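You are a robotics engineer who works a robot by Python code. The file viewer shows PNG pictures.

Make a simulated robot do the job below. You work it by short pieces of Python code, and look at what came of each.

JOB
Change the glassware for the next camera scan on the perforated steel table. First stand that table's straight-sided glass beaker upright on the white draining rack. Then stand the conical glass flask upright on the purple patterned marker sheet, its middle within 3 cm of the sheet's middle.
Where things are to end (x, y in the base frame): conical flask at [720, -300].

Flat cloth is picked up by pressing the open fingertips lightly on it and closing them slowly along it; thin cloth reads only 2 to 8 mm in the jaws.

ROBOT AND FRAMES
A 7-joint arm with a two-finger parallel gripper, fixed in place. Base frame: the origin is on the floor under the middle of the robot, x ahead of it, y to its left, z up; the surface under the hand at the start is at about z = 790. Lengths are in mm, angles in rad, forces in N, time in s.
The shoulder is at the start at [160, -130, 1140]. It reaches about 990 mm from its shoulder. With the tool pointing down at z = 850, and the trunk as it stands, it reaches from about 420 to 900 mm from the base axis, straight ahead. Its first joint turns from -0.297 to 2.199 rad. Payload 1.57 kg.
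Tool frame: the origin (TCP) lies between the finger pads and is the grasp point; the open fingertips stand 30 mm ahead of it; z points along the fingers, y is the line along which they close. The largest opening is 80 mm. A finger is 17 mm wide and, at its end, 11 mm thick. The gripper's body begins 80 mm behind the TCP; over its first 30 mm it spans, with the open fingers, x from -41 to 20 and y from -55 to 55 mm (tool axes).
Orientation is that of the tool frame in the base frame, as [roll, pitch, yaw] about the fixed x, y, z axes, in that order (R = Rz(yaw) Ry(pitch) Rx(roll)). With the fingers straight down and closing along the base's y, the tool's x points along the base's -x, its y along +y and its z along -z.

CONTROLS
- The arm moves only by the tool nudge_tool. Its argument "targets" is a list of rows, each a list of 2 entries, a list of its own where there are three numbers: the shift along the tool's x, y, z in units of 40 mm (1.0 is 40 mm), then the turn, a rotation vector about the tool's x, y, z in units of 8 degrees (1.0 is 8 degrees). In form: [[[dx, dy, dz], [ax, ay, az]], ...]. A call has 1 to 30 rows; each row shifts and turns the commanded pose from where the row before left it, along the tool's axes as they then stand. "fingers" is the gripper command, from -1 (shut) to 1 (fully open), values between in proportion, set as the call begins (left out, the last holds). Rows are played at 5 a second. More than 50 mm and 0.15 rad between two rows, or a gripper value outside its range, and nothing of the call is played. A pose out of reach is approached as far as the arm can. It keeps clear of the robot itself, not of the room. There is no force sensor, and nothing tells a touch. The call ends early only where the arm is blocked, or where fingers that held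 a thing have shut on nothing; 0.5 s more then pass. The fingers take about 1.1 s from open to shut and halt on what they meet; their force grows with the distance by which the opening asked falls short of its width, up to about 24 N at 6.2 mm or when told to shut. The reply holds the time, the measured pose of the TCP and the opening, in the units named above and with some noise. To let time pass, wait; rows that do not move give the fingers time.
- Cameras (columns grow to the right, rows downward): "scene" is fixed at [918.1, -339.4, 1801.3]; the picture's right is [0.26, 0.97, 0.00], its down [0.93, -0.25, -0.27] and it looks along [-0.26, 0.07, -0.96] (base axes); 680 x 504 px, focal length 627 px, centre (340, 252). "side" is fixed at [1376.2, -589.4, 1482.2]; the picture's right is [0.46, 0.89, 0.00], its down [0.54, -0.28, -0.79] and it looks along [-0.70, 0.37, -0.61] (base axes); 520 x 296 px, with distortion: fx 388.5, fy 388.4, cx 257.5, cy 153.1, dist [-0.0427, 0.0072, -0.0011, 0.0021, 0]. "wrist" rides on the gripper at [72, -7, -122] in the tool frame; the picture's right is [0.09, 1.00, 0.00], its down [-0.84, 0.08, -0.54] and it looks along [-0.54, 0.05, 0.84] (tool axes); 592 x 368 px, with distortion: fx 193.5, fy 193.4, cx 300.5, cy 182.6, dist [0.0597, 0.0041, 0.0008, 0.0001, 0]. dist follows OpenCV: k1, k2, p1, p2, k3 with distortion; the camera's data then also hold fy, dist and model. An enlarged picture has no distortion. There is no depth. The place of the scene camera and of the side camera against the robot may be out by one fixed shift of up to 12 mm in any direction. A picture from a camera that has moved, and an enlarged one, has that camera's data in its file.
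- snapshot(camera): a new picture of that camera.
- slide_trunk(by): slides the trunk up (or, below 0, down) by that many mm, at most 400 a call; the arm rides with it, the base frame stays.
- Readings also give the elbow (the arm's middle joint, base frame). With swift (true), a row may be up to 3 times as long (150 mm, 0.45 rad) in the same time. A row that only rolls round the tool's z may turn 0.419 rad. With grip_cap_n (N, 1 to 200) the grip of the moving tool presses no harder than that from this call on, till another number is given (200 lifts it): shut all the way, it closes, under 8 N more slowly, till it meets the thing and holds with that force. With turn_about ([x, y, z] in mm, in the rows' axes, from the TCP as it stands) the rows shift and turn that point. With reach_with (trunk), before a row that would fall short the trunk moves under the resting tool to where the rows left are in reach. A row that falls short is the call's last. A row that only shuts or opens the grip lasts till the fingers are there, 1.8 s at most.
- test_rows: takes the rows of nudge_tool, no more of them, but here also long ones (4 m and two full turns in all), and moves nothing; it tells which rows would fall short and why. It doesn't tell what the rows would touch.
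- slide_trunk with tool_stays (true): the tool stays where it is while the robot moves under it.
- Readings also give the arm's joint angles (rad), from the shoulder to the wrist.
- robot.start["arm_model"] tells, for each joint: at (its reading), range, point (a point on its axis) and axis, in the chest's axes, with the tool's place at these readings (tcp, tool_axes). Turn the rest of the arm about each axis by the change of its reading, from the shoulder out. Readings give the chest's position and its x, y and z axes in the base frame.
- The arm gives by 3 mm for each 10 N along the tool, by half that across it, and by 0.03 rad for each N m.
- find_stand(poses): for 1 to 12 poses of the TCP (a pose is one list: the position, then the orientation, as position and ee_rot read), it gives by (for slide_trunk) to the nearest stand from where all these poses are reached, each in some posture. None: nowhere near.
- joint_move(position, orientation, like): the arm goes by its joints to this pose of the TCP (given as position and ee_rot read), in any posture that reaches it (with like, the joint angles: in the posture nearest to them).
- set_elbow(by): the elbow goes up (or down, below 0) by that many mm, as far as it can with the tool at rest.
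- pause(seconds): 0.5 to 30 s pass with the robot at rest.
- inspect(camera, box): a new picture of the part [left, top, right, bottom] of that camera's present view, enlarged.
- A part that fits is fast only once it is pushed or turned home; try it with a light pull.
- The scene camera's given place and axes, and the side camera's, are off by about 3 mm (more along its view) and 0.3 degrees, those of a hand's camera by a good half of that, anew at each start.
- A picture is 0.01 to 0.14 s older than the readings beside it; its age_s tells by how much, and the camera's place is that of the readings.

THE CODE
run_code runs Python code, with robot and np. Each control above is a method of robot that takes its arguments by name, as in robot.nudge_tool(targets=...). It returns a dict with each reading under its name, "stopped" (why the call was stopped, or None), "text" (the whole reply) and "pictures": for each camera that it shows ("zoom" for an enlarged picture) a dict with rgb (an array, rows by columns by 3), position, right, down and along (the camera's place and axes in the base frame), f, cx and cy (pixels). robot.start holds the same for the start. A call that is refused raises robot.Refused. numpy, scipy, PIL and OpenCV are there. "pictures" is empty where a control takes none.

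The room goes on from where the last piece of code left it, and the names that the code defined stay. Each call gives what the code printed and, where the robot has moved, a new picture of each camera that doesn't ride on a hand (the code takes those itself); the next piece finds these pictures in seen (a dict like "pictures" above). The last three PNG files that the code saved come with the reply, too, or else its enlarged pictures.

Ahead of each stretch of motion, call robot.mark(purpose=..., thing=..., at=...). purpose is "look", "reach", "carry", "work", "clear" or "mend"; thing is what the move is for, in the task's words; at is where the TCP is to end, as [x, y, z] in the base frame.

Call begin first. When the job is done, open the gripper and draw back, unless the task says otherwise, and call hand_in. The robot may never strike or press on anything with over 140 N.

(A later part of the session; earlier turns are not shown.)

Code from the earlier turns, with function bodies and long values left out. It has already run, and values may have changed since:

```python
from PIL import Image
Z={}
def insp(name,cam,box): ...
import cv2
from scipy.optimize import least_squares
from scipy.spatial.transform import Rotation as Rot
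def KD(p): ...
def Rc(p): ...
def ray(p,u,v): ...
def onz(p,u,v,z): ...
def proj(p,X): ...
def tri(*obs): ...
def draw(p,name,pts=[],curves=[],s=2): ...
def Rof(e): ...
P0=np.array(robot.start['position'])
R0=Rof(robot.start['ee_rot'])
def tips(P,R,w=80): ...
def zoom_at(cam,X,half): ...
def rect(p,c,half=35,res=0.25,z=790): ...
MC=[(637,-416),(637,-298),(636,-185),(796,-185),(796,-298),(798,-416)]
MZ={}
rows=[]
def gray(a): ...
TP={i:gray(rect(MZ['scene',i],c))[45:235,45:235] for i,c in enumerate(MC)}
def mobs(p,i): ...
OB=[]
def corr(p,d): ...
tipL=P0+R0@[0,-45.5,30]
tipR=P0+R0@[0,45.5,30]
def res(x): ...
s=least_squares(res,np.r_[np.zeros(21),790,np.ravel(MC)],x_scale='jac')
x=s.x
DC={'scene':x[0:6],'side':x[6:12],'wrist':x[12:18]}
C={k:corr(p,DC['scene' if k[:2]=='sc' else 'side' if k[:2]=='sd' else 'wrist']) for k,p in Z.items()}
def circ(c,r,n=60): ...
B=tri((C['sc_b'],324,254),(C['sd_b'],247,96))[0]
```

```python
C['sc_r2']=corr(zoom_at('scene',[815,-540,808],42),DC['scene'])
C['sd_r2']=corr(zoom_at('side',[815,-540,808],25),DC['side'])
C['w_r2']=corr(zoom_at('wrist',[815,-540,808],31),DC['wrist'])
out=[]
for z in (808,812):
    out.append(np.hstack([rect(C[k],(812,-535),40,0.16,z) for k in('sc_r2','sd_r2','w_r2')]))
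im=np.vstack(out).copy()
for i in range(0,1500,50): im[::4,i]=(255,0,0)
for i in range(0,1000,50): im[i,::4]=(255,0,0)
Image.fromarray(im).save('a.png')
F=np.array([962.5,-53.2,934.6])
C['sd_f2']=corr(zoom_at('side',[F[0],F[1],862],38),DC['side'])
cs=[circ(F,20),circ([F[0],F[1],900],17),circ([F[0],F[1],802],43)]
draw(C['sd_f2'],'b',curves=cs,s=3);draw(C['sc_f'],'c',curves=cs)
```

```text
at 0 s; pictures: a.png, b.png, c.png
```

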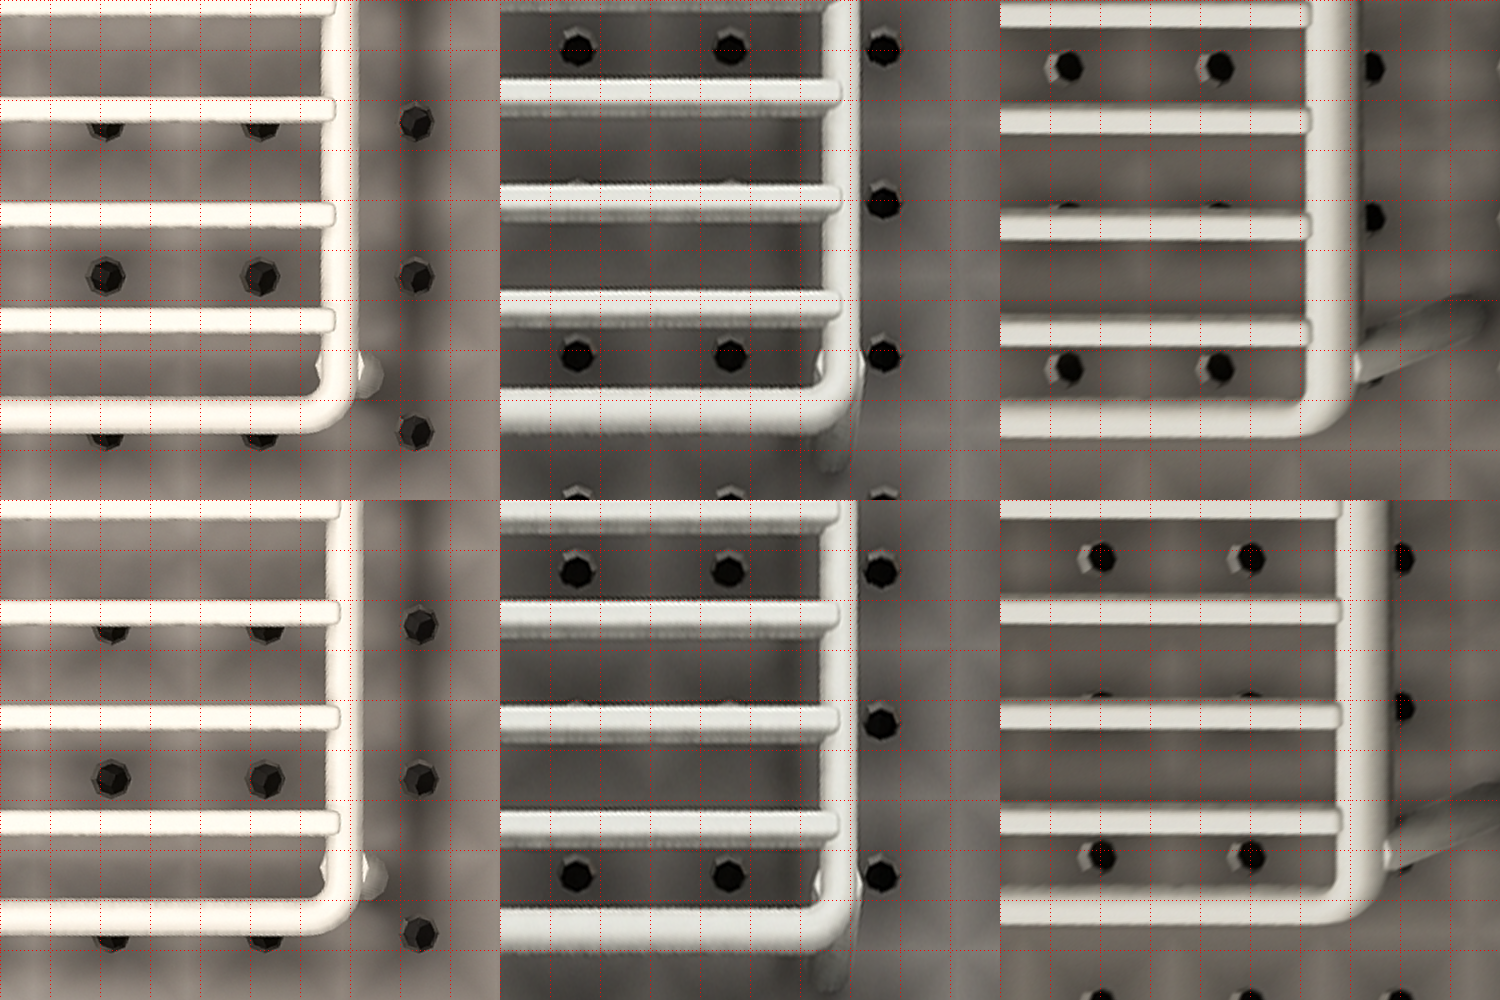

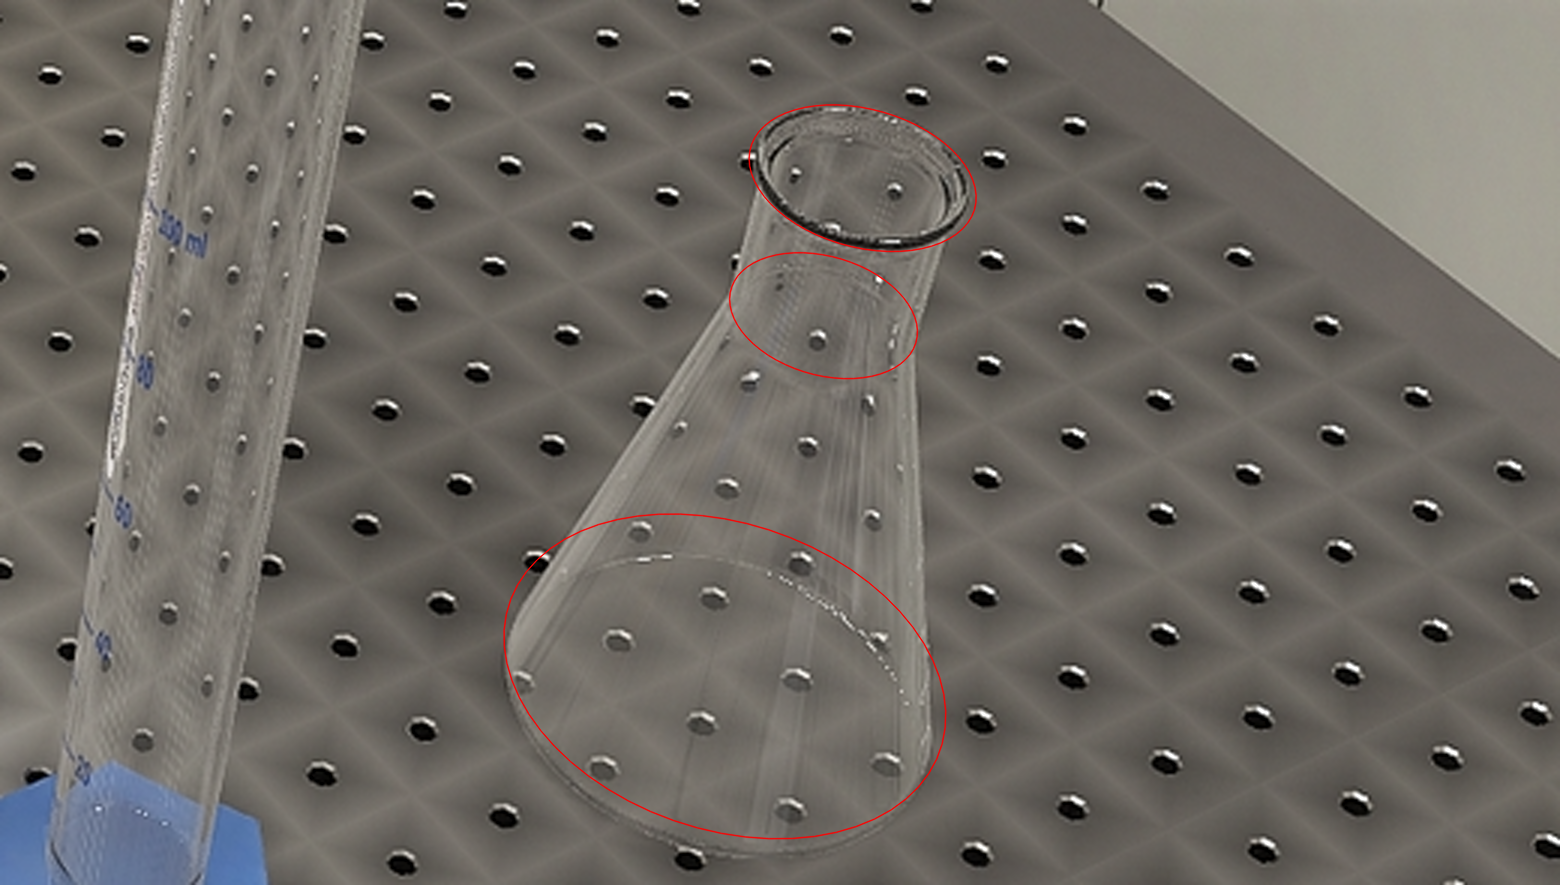

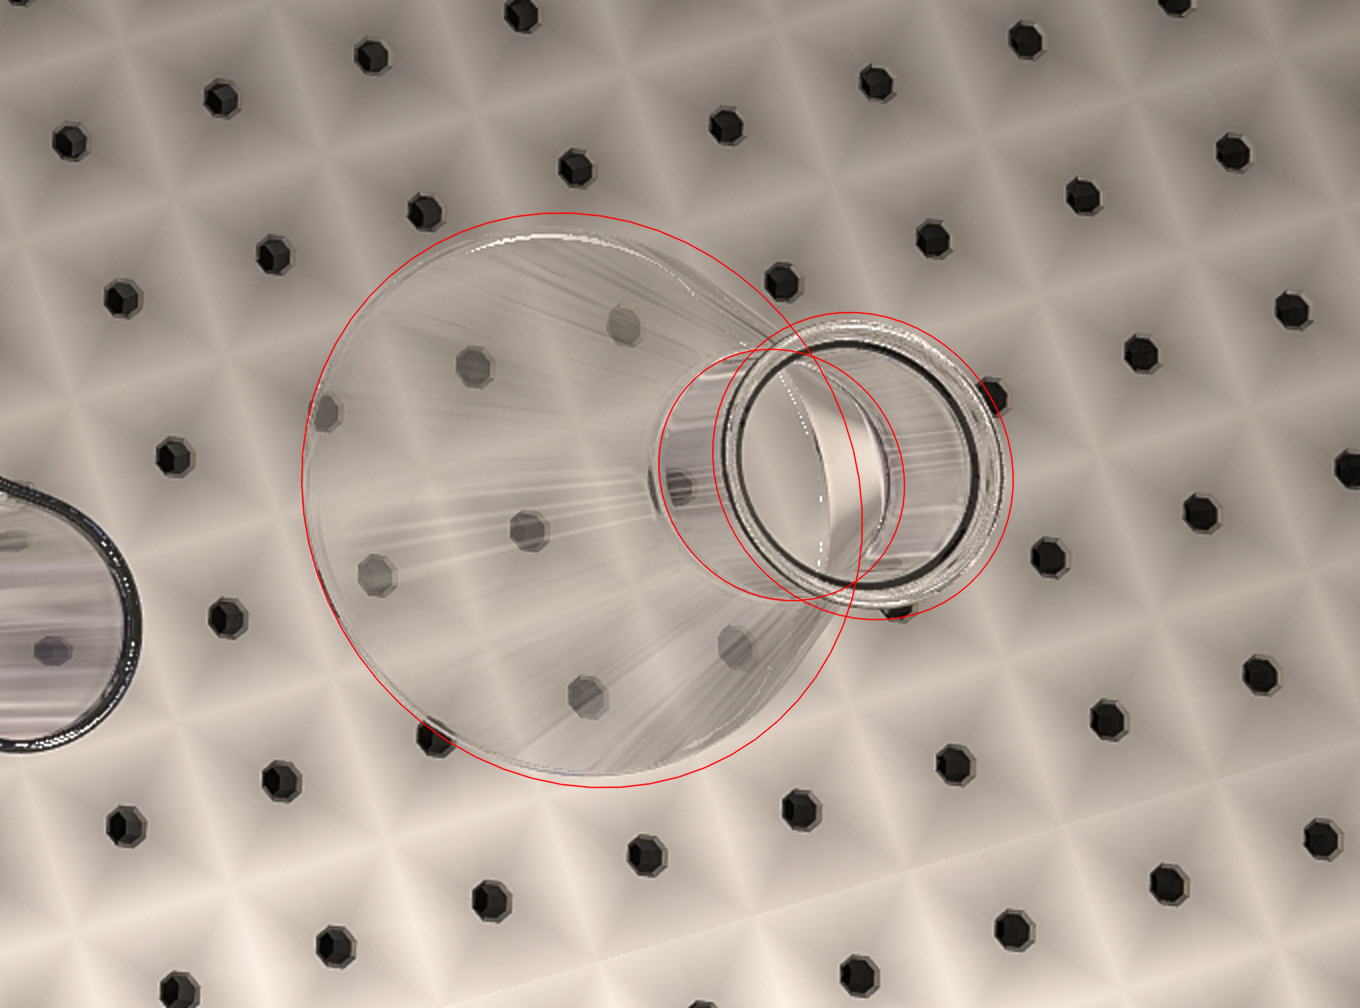

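```python
from scipy.spatial.transform import Slerp
from scipy.interpolate import PchipInterpolator
RD=np.diag([-1.,1,-1])
def RT(t,y): return Rot.from_euler('z',y,degrees=True).as_matrix()@Rot.from_euler('y',-t,degrees=True).as_matrix()@RD
def torows(P,R,poses):
    rows=[]
    for p,r in poses:
        rows.append([list(map(float,R.T@(p-P)/40)),list(map(float,Rot.from_matrix(R.T@r).as_rotvec()/np.radians(8)))]);P,R=p,r
    return rows
def bez(ctrl,Ra,Rb,n,ease=.6,r0=0,r1=1):
    ctrl=np.array(ctrl,float);t=np.linspace(0,1,400)
    from math import comb
    m=len(ctrl)-1;Q=sum(comb(m,i)*(t**i*(1-t)**(m-i))[:,None]*ctrl[i] for i in range(m+1))
    s=np.r_[0,np.cumsum(np.linalg.norm(np.diff(Q,axis=0),axis=1))];s/=s[-1]
    u=np.arange(1,n+1)/n;u=u-ease*np.sin(2*np.pi*u)/(2*np.pi)
    S=Slerp([0,1],Rot.from_matrix([Ra,Rb]))
    return [(np.array([np.interp(a,s,Q[:,k]) for k in range(3)]),S(float(np.clip((a-r0)/(r1-r0),0,1))).as_matrix()) for a in u]
AM=robot.start['arm_model']
def fk(q,chest):
    R=np.eye(3);t=np.zeros(3);pts=[];ax=[]
    for i in range(7):
        p=np.array(AM['point'][i]);a=np.array(AM['axis'][i]);a=a/np.linalg.norm(a)
        pts.append(R@p+t+chest);ax.append(R@a)
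        Ri=Rot.from_rotvec(a*(q[i]-AM['at'][i])).as_matrix();t=t+R@(p-Ri@p);R=R@Ri
    return R@AM['tcp']+t+chest,R@np.array(AM['tool_axes']).T,np.array(pts),np.array(ax)
def ik(q,P,Rg,chest):
    q=np.array(q,float)
    for _ in range(30):
        p,R,pts,ax=fk(q,chest);e=np.r_[(P-p)/300,Rot.from_matrix(Rg@R.T).as_rotvec()]
        J=np.vstack([np.cross(ax,p-pts).T/300,ax.T]);q+=.6*J.T@np.linalg.solve(J@J.T+1e-4*np.eye(6),e)
        q=np.clip(q,*np.array(AM['range']).T)
    return q
def plan(tb,yb,yr,tf,yf,ys):
    Rb,Rr,Rf,Rs=RT(tb,yb),RT(tb,yr),RT(tf,yf),RT(tf,ys)
    gb=np.array([776,-366,830.]);gr=np.array([739.5,-594.5,850.5]);gf=np.array([962.5,-53.2,912]);gs=np.array([719,-299.5,912.])
    return [(gb-100*Rb[:,2],Rb),(gb,Rb),(gb+[0,0,60],Rb),(gr+[0,0,40],Rr),(gr,Rr),(gr-110*Rr[:,2],Rr),(gf-130*Rf[:,2],Rf),(gf,Rf),(gf+[-60,0,40],Rf),(gs+[0,0,40],Rs),(gs,Rs),(gs-100*Rs[:,2],Rs)]
def sim(W,dz=0):
    q=robot.start['joint angles'];P,R=P0,R0;ch=np.array(robot.start['chest position'])+[0,0,dz]
    for p,r in W:
        for a,b in bez([P,p],R,r,10,0): q=ik(q,a,b,ch)
        P,R=p,r;print(p,q)
for a in [(35,-5,-20,45,5,-15),(32,0,-15,40,5,5)]:
    W=plan(*a);print(a);sim(W)
    print(robot.test_rows(targets=torows(P0,R0,W))['text'])
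```

```text
(35, -5, -20, 45, 5, -15)
[ 718.86 -361.    911.92] [ 0.78  0.79  0.39  1.98  0.01 -0.14 -0.5 ]
[ 776. -366.  830.] [ 0.67  1.03  0.32  1.74  0.02 -0.15 -0.51]
[ 776. -366.  890.] [ 0.67  0.9   0.33  1.78  0.05 -0.07 -0.5 ]
[ 739.5 -594.5  890.5] [ 0.94  1.03  0.32  1.43  0.02  0.15 -0.52]
[ 739.5 -594.5  850.5] [ 0.94  1.11  0.32  1.41  0.01  0.1  -0.54]
[ 680.21 -572.92  940.61] [ 1.06  0.85  0.39  1.69  0.02  0.09 -0.54]
[ 870.93  -61.21 1003.92] [-0.05  0.73  0.07  1.72  0.4  -0.1  -0.42]
[962.5 -53.2 912. ] [-0.1   1.06  0.    1.31  0.42 -0.02 -0.42]
[902.5 -53.2 952. ] [-0.06  0.88  0.07  1.59  0.4  -0.13 -0.42]
[ 719.  -299.5  952. ] [ 0.5   0.66  0.24  2.17  0.14 -0.47 -0.27]
[ 719.  -299.5  912. ] [ 0.5   0.76  0.23  2.16  0.12 -0.55 -0.27]
[ 650.7  -281.2   982.71] [ 0.56  0.51  0.28  2.39  0.11 -0.53 -0.23]
every row is in reach
(32, 0, -15, 40, 5, 5)
[ 723.01 -366.    914.8 ] [ 0.81  0.8   0.42  1.91  0.09 -0.01 -0.67]
[ 776. -366.  830.] [ 0.69  1.04  0.35  1.7   0.09 -0.04 -0.67]
[ 776. -366.  890.] [ 0.69  0.91  0.35  1.73  0.11  0.04 -0.65]
[ 739.5 -594.5  890.5] [ 0.94  1.05  0.31  1.37  0.1   0.26 -0.67]
[ 739.5 -594.5  850.5] [ 0.94  1.12  0.32  1.35  0.1   0.22 -0.69]
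[ 683.2  -579.41  943.79] [ 1.05  0.87  0.37  1.61  0.11  0.23 -0.71]
[ 879.26  -60.48 1011.59] [-0.15  0.74 -0.07  1.63  0.37  0.08 -0.33]
[962.5 -53.2 912. ] [-0.15  1.08 -0.09  1.24  0.38  0.14 -0.31]
[902.5 -53.2 952. ] [-0.13  0.88 -0.04  1.53  0.37  0.03 -0.34]
[ 719.  -299.5  952. ] [ 0.86  0.73  0.56  2.08 -0.12 -0.19 -0.5 ]
[ 719.  -299.5  912. ] [ 0.83  0.82  0.52  2.07 -0.13 -0.26 -0.53]
[ 654.97 -305.1   988.6 ] [ 1.07  0.61  0.7   2.26 -0.19 -0.18 -0.48]
every row is in reach
at 0 s; pictures: scene, side
```

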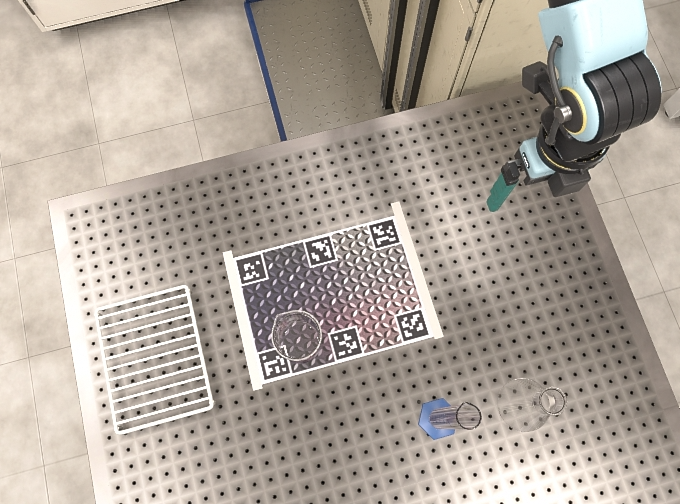

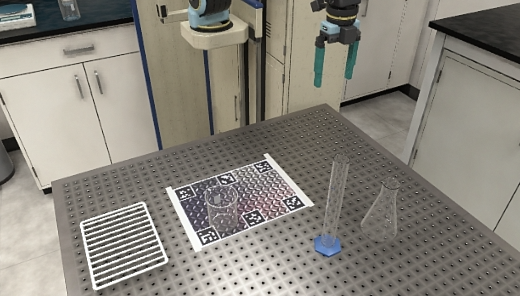

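```python
ST={'P':P0.copy(),'R':R0.copy()}
def go(poses,**kw):
    rows=torows(ST['P'],ST['R'],poses)
    r=robot.nudge_tool(targets=rows,**kw)
    ST['P'],ST['R']=poses[-1];ST['r']=r
    ST['mP']=np.array(r['position']);ST['mR']=Rof(r['ee_rot'])
    print(r['text']);print('stopped',r['stopped'],'err',ST['mP']-ST['P'],np.degrees(Rot.from_matrix(ST['mR']@ST['R'].T).as_rotvec()))
    return r
dwt=np.r_[R0.T@DC['wrist'][:3],R0.T@DC['wrist'][3:]]
def wcorr(p): return corr(p,np.r_[ST['mR']@dwt[:3],ST['mR']@dwt[3:]])
Rb=RT(35,-5);gb=np.array([776,-366,832.])-4*Rb[:,2]
pre=gb-105*Rb[:,2]
path=bez([P0,gb-215*Rb[:,2]+[15,15,0],pre],R0,Rb,14,r1=.9)
print(robot.test_rows(targets=torows(P0,R0,path))['text'])
robot.mark(purpose='reach',thing='straight-sided glass beaker',at=gb.tolist())
go(path,fingers=1)
w=wcorr(robot.inspect(camera='wrist',box=[170,70,430,240])['pictures']['zoom'])
draw(w,'a',curves=[circ(B,37),circ([B[0],B[1],796],34)]+tips(ST['mP'],ST['mR']))
```

```text
every row is in reach
clock: 3.6
position: [713.4, -361.8, 920.1]
ee_rot: [-3.138, 0.612, 3.058]
width: 80.0
joint angles: [0.784, 0.768, 0.389, 1.993, -0.03, -0.138, -0.457]
elbow: [385.8, -335.5, 1405.9]
joints allow a turn about the tool's z of: [5.585, -4.189]
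trunk travel left (down, up): [-715.0, 75.0]
chest position: [161.1, -0.8, 1139.5]
chest axes: [[1.0, 0.0, -0.0005], [0.0, 1.0, 0.0002], [0.0005, -0.0002, 1.0]]
stopped None err [-0.32 -1.25 -1.19] [-0.17 -0.05  0.09]
at 4 s; pictures: scene, side, a.png
```

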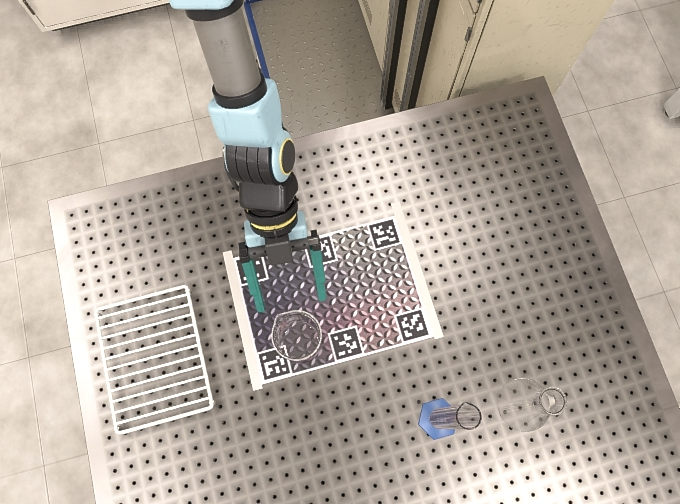

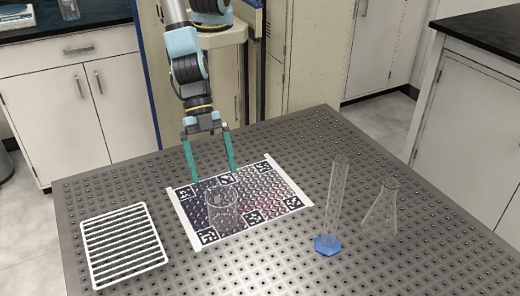

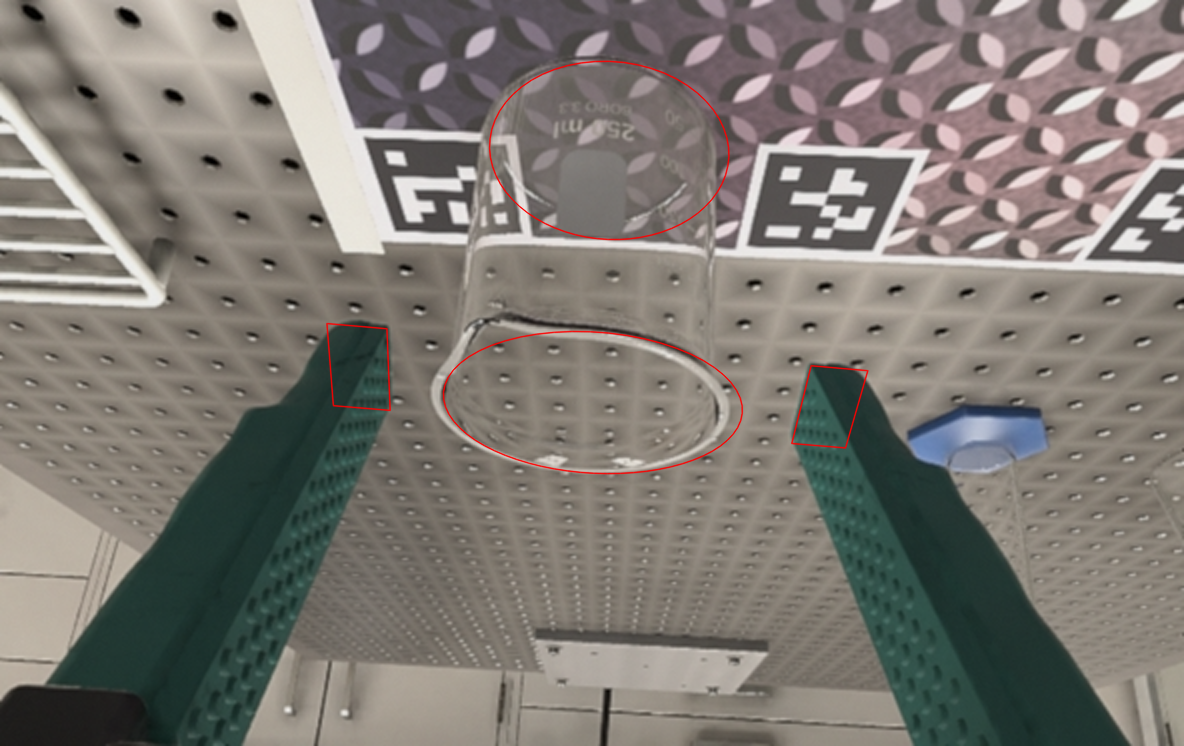

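```python
pts=np.array([(432,393),(733,402),(600,473),(480,448),(700,447),(690,353)])/2-.25
Xs=np.array([onz(w,*p,877.2) for p in pts])
s=least_squares(lambda c:np.hypot(Xs[:,0]-c[0],Xs[:,1]-c[1])-c[2],[776,-366,37]);print(s.x,s.fun);Bw=s.x
Mk=x[22:].reshape(6,2)
for i in range(6):
    try:
        p=wcorr(zoom_at('wrist',[*MC[i],790],60));uv,X,sc=mobs(p,i);print(i,onz(p,*uv,791.3)[:2]-Mk[i],sc)
    except Exception as e: print(i,'n/a')
p=corr(zoom_at('scene',[750,-365,885],60),DC['scene'])
draw(p,'a',curves=[circ(B,37)]+tips(ST['mP'],ST['mR']))
print(ST['mR'].T@(np.array([*Bw[:2],832])-ST['mP']))
```

```text
[ 775.17 -368.72   37.4 ] [-0.7   0.2   0.87  0.33 -1.33  0.64]
0 n/a
1 n/a
2 n/a
3 [-1.15 -5.61] 0.9569937
4 [-1.16 -3.92] 0.95934695
5 [-1.49 -1.96] 0.8199078
[ -0.24  -1.35 107.81]
at 4 s; pictures: a.png
```

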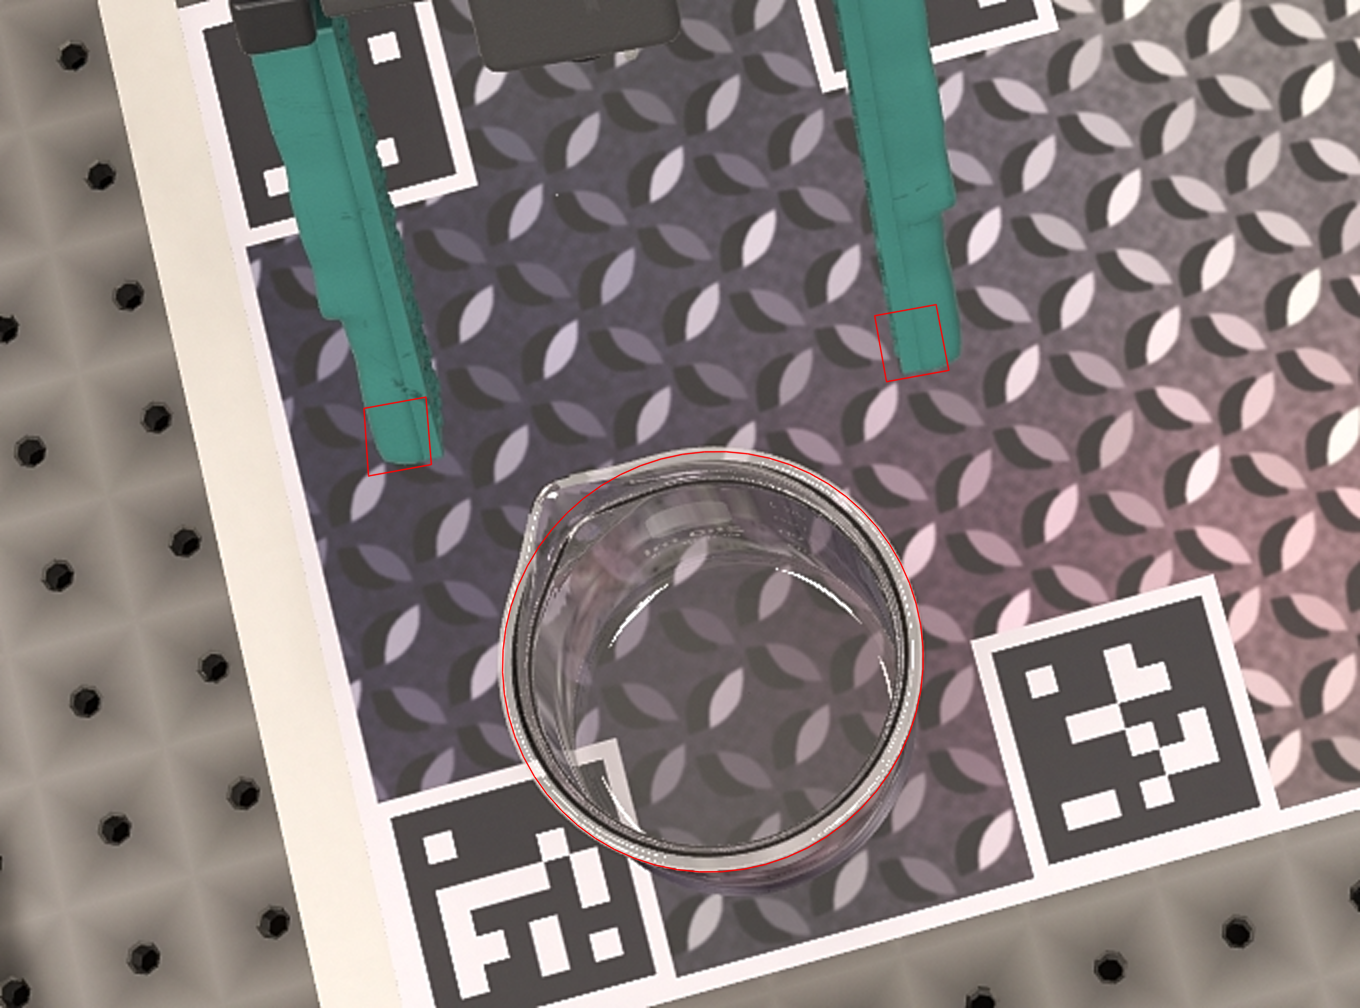

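```python
cb=np.array([775.8,-367.4,833.]);gb=cb-4*Rb[:,2]
robot.mark(purpose='reach',thing='straight-sided glass beaker',at=gb.tolist())
go(bez([ST['P'],gb-85*Rb[:,2],gb],Rb,Rb,7))
w=wcorr(robot.inspect(camera='wrist',box=[150,110,450,300])['pictures']['zoom'])
draw(w,'a',curves=[circ([*Bw[:2],877],37),circ([*Bw[:2],796],34)]+tips(ST['mP'],ST['mR']))
if ST['r']['stopped'] is None:
    go([(ST['P'],ST['R'])],fingers=-1,grip_cap_n=15)
    w=wcorr(robot.inspect(camera='wrist',box=[150,110,450,300])['pictures']['zoom']);Z['held0']=w
    draw(w,'b',curves=[circ([*Bw[:2],877],37),circ([*Bw[:2],796],34)])
    p=corr(zoom_at('side',[B[0],B[1],845],36),DC['side']);draw(p,'c',curves=[circ(B,37),circ([B[0],B[1],796],34)])
```

```text
clock: 5.5
position: [772.9, -368.3, 836.3]
ee_rot: [-3.141, 0.612, 3.055]
width: 80.0
joint angles: [0.668, 1.011, 0.316, 1.749, -0.024, -0.15, -0.463]
elbow: [449.5, -343.5, 1324.3]
joints allow a turn about the tool's z of: [5.585, -4.363]
trunk travel left (down, up): [-715.0, 75.0]
chest position: [161.2, -0.8, 1139.5]
chest axes: [[1.0, 0.0, -0.0006], [0.0, 1.0, 0.0002], [0.0006, -0.0002, 1.0]]
stopped None err [-0.61 -1.1   0.02] [-0.03 -0.06  0.02]
clock: 6.6
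position: [775.7, -368.3, 834.7]
ee_rot: [-3.14, 0.608, 3.054]
width: 67.4
joint angles: [0.668, 1.012, 0.316, 1.745, -0.023, -0.147, -0.463]
elbow: [452.3, -345.9, 1324.4]
joints allow a turn about the tool's z of: [5.585, -4.363]
trunk travel left (down, up): [-715.0, 75.0]
chest position: [161.2, -0.8, 1139.5]
chest axes: [[1.0, 0.0, -0.0006], [0.0, 1.0, 0.0002], [0.0006, -0.0002, 1.0]]
stopped None err [ 2.19 -1.1  -1.58] [-0.06  0.17 -0.07]
at 7 s; pictures: scene, side, a.png, b.png, c.png
```

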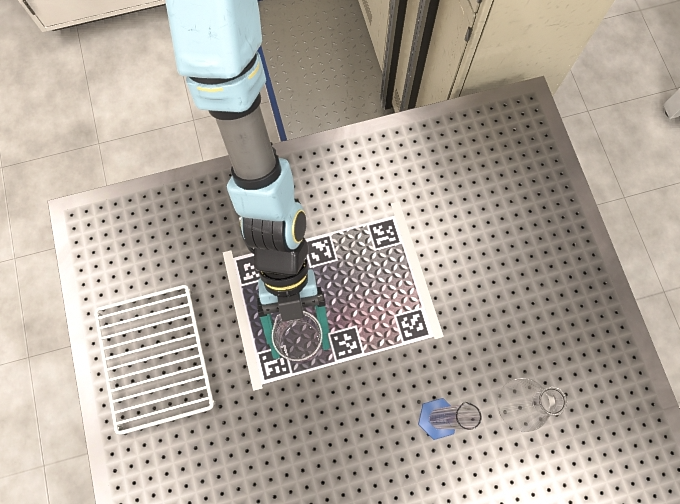

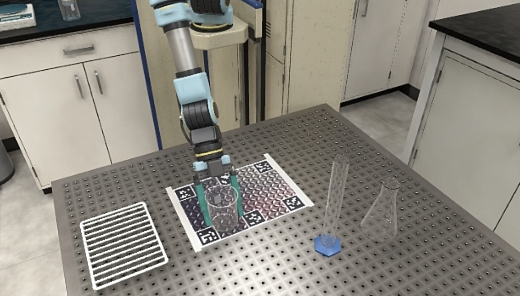

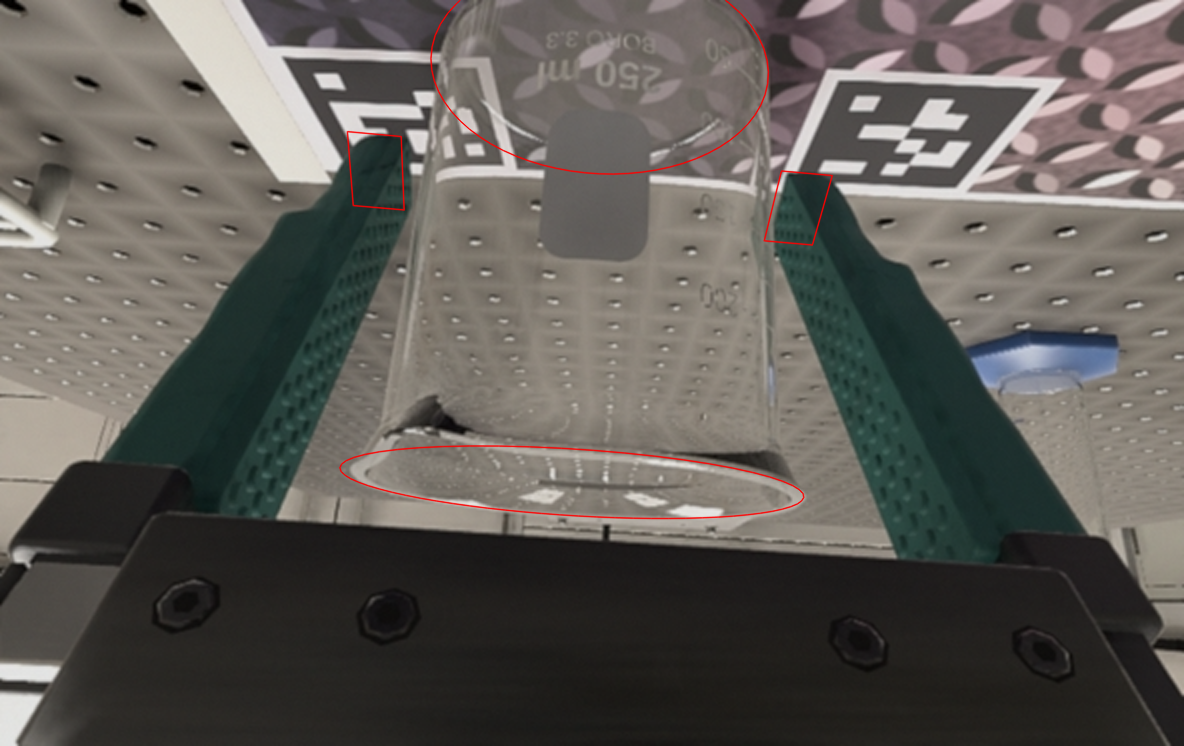

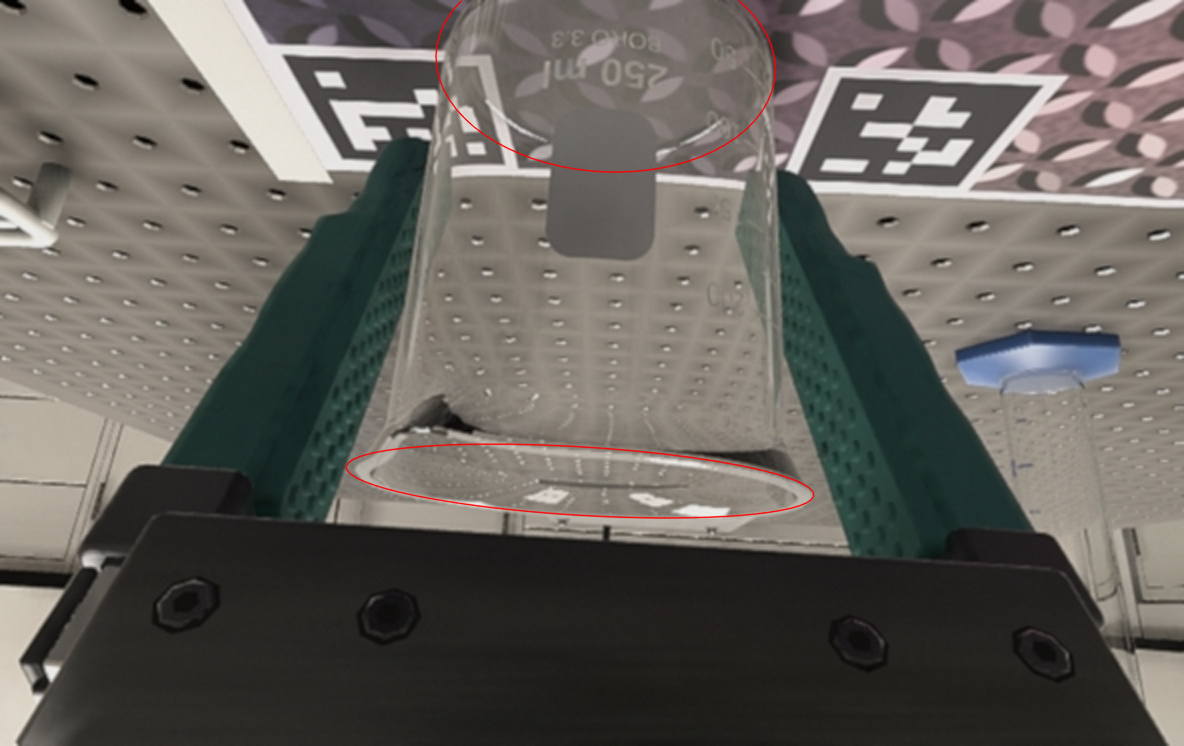

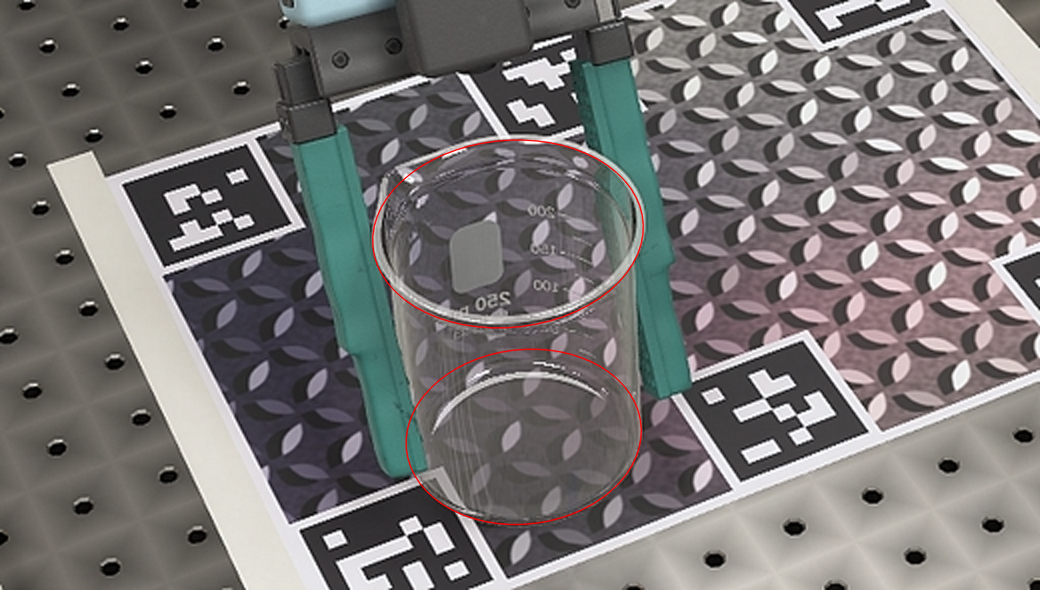

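```python
Rr=RT(35,-20);cr=np.array([739.3,-596,833+20.5]);gr=cr-4*Rr[:,2]
robot.mark(purpose='carry',thing='straight-sided glass beaker',at=gr.tolist())
path=bez([gb,gb+[0,0,95],gr+[0,0,85],gr+[0,0,14]],Rb,Rr,15,ease=.7,r0=.1,r1=.9)
print(robot.test_rows(targets=torows(ST['P'],ST['R'],path))['text'])
go(path)
w=wcorr(robot.inspect(camera='wrist',box=[150,110,450,300])['pictures']['zoom'])
Image.fromarray(np.hstack([Z['held0']['rgb'],w['rgb']])).save('a.png')
c=np.array([739.6,-594.5,0])
cs=[circ(c+[0,0,877.2+34.5],37),circ(c+[0,0,796+34.5],34)]
p=corr(zoom_at('side',c+[0,0,865],36),DC['side']);draw(p,'b',curves=cs)
p=corr(zoom_at('scene',c+[0,0,865],60),DC['scene']);draw(p,'c',curves=cs)
```

```text
every row is in reach
clock: 9.9
position: [737.6, -596.3, 871.3]
ee_rot: [-3.14, 0.611, 2.791]
width: 67.4
joint angles: [0.956, 1.07, 0.339, 1.428, -0.051, 0.122, -0.475]
elbow: [384.9, -425.9, 1302.6]
joints allow a turn about the tool's z of: [4.538, -3.491]
trunk travel left (down, up): [-715.0, 75.0]
chest position: [161.2, -1.1, 1139.5]
chest axes: [[1.0, 0.0, -0.0006], [0.0, 1.0, 0.0005], [0.0006, -0.0005, 1.0]]
stopped None err [ 0.46 -1.08  0.52] [-0.07  0.02 -0.14]
at 10 s; pictures: scene, side, a.png, b.png, c.png
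```

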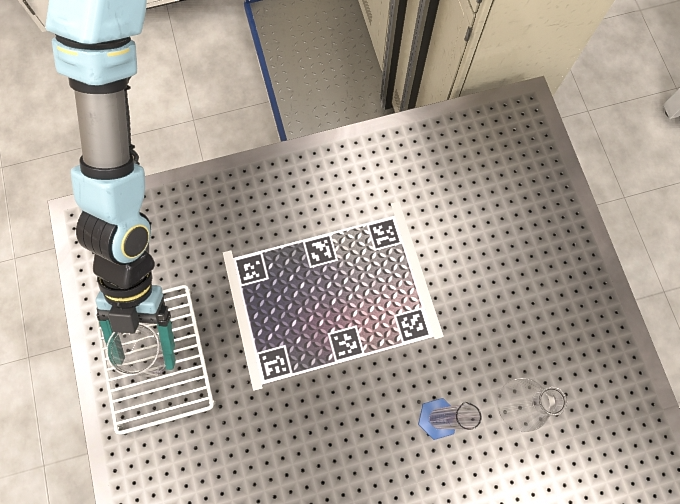

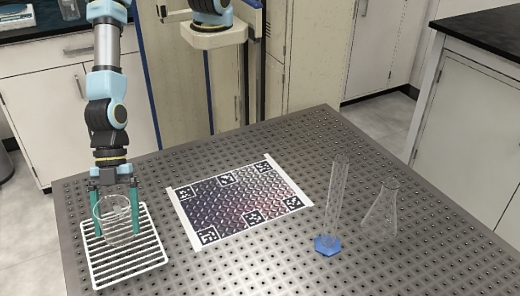

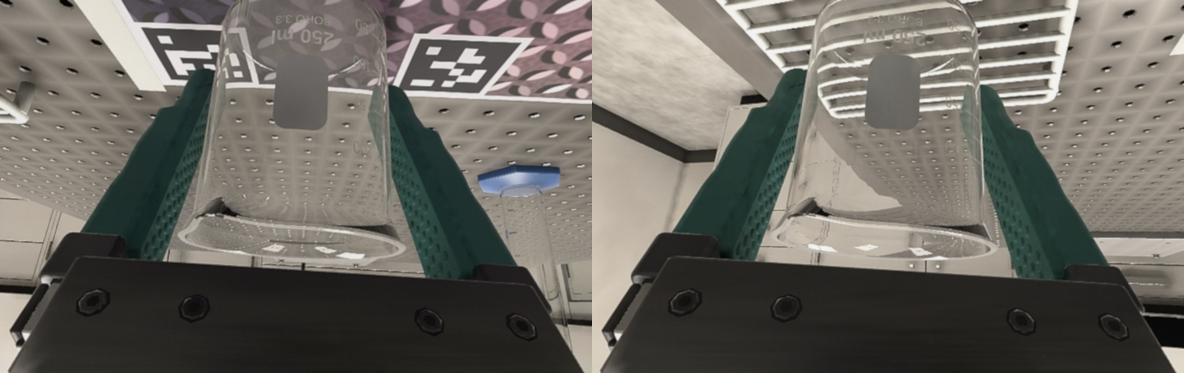

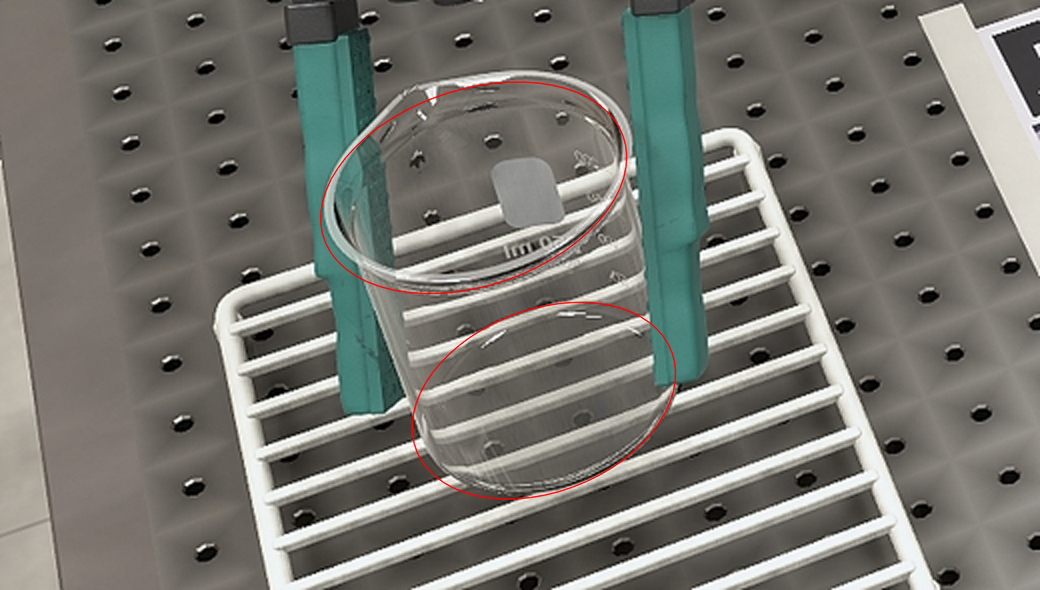

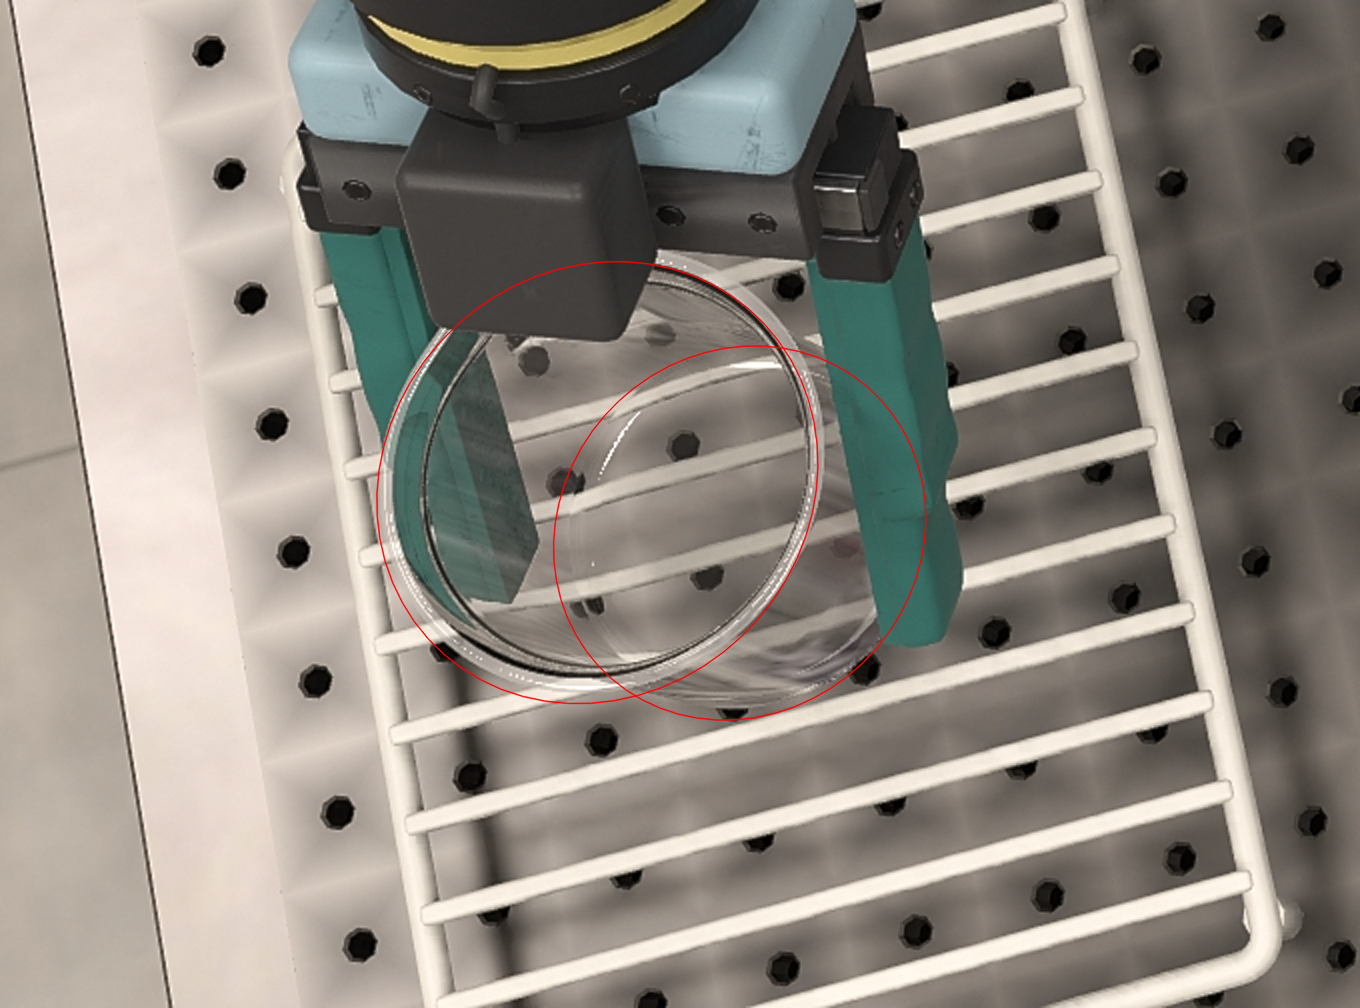

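```python
gr2=gr+[1,0,-1]
robot.mark(purpose='carry',thing='straight-sided glass beaker',at=gr2.tolist())
a=ST['P']
go([(a+(gr2-a)*u,Rr) for u in(.35,.68,.9,1)])
w=wcorr(robot.inspect(camera='wrist',box=[150,110,450,300])['pictures']['zoom'])
w2=wcorr(robot.inspect(camera='wrist',box=[200,60,400,190])['pictures']['zoom'])
Image.fromarray(np.hstack([Z['held0']['rgb'],w['rgb']])).save('a.png')
draw(w2,'c')
cs=[circ(c+[0,0,877.2+20.5],37),circ(c+[0,0,796+20.5],34)]
p=corr(zoom_at('side',c+[0,0,855],36),DC['side']);draw(p,'b',curves=cs);Z['set_b']=p
```

```text
clock: 10.9
position: [736.8, -596.6, 857.2]
ee_rot: [-3.141, 0.611, 2.791]
width: 67.4
joint angles: [0.953, 1.098, 0.337, 1.412, -0.054, 0.11, -0.478]
elbow: [388.8, -428.7, 1291.2]
joints allow a turn about the tool's z of: [4.538, -3.491]
trunk travel left (down, up): [-715.0, 75.0]
chest position: [161.0, -1.0, 1139.6]
chest axes: [[1.0, 0.0, -0.0005], [0.0, 1.0, 0.0004], [0.0005, -0.0004, 1.0]]
stopped None err [-1.34 -1.38  1.42] [-0.03  0.   -0.11]
at 11 s; pictures: scene, side, a.png, c.png, b.png
```

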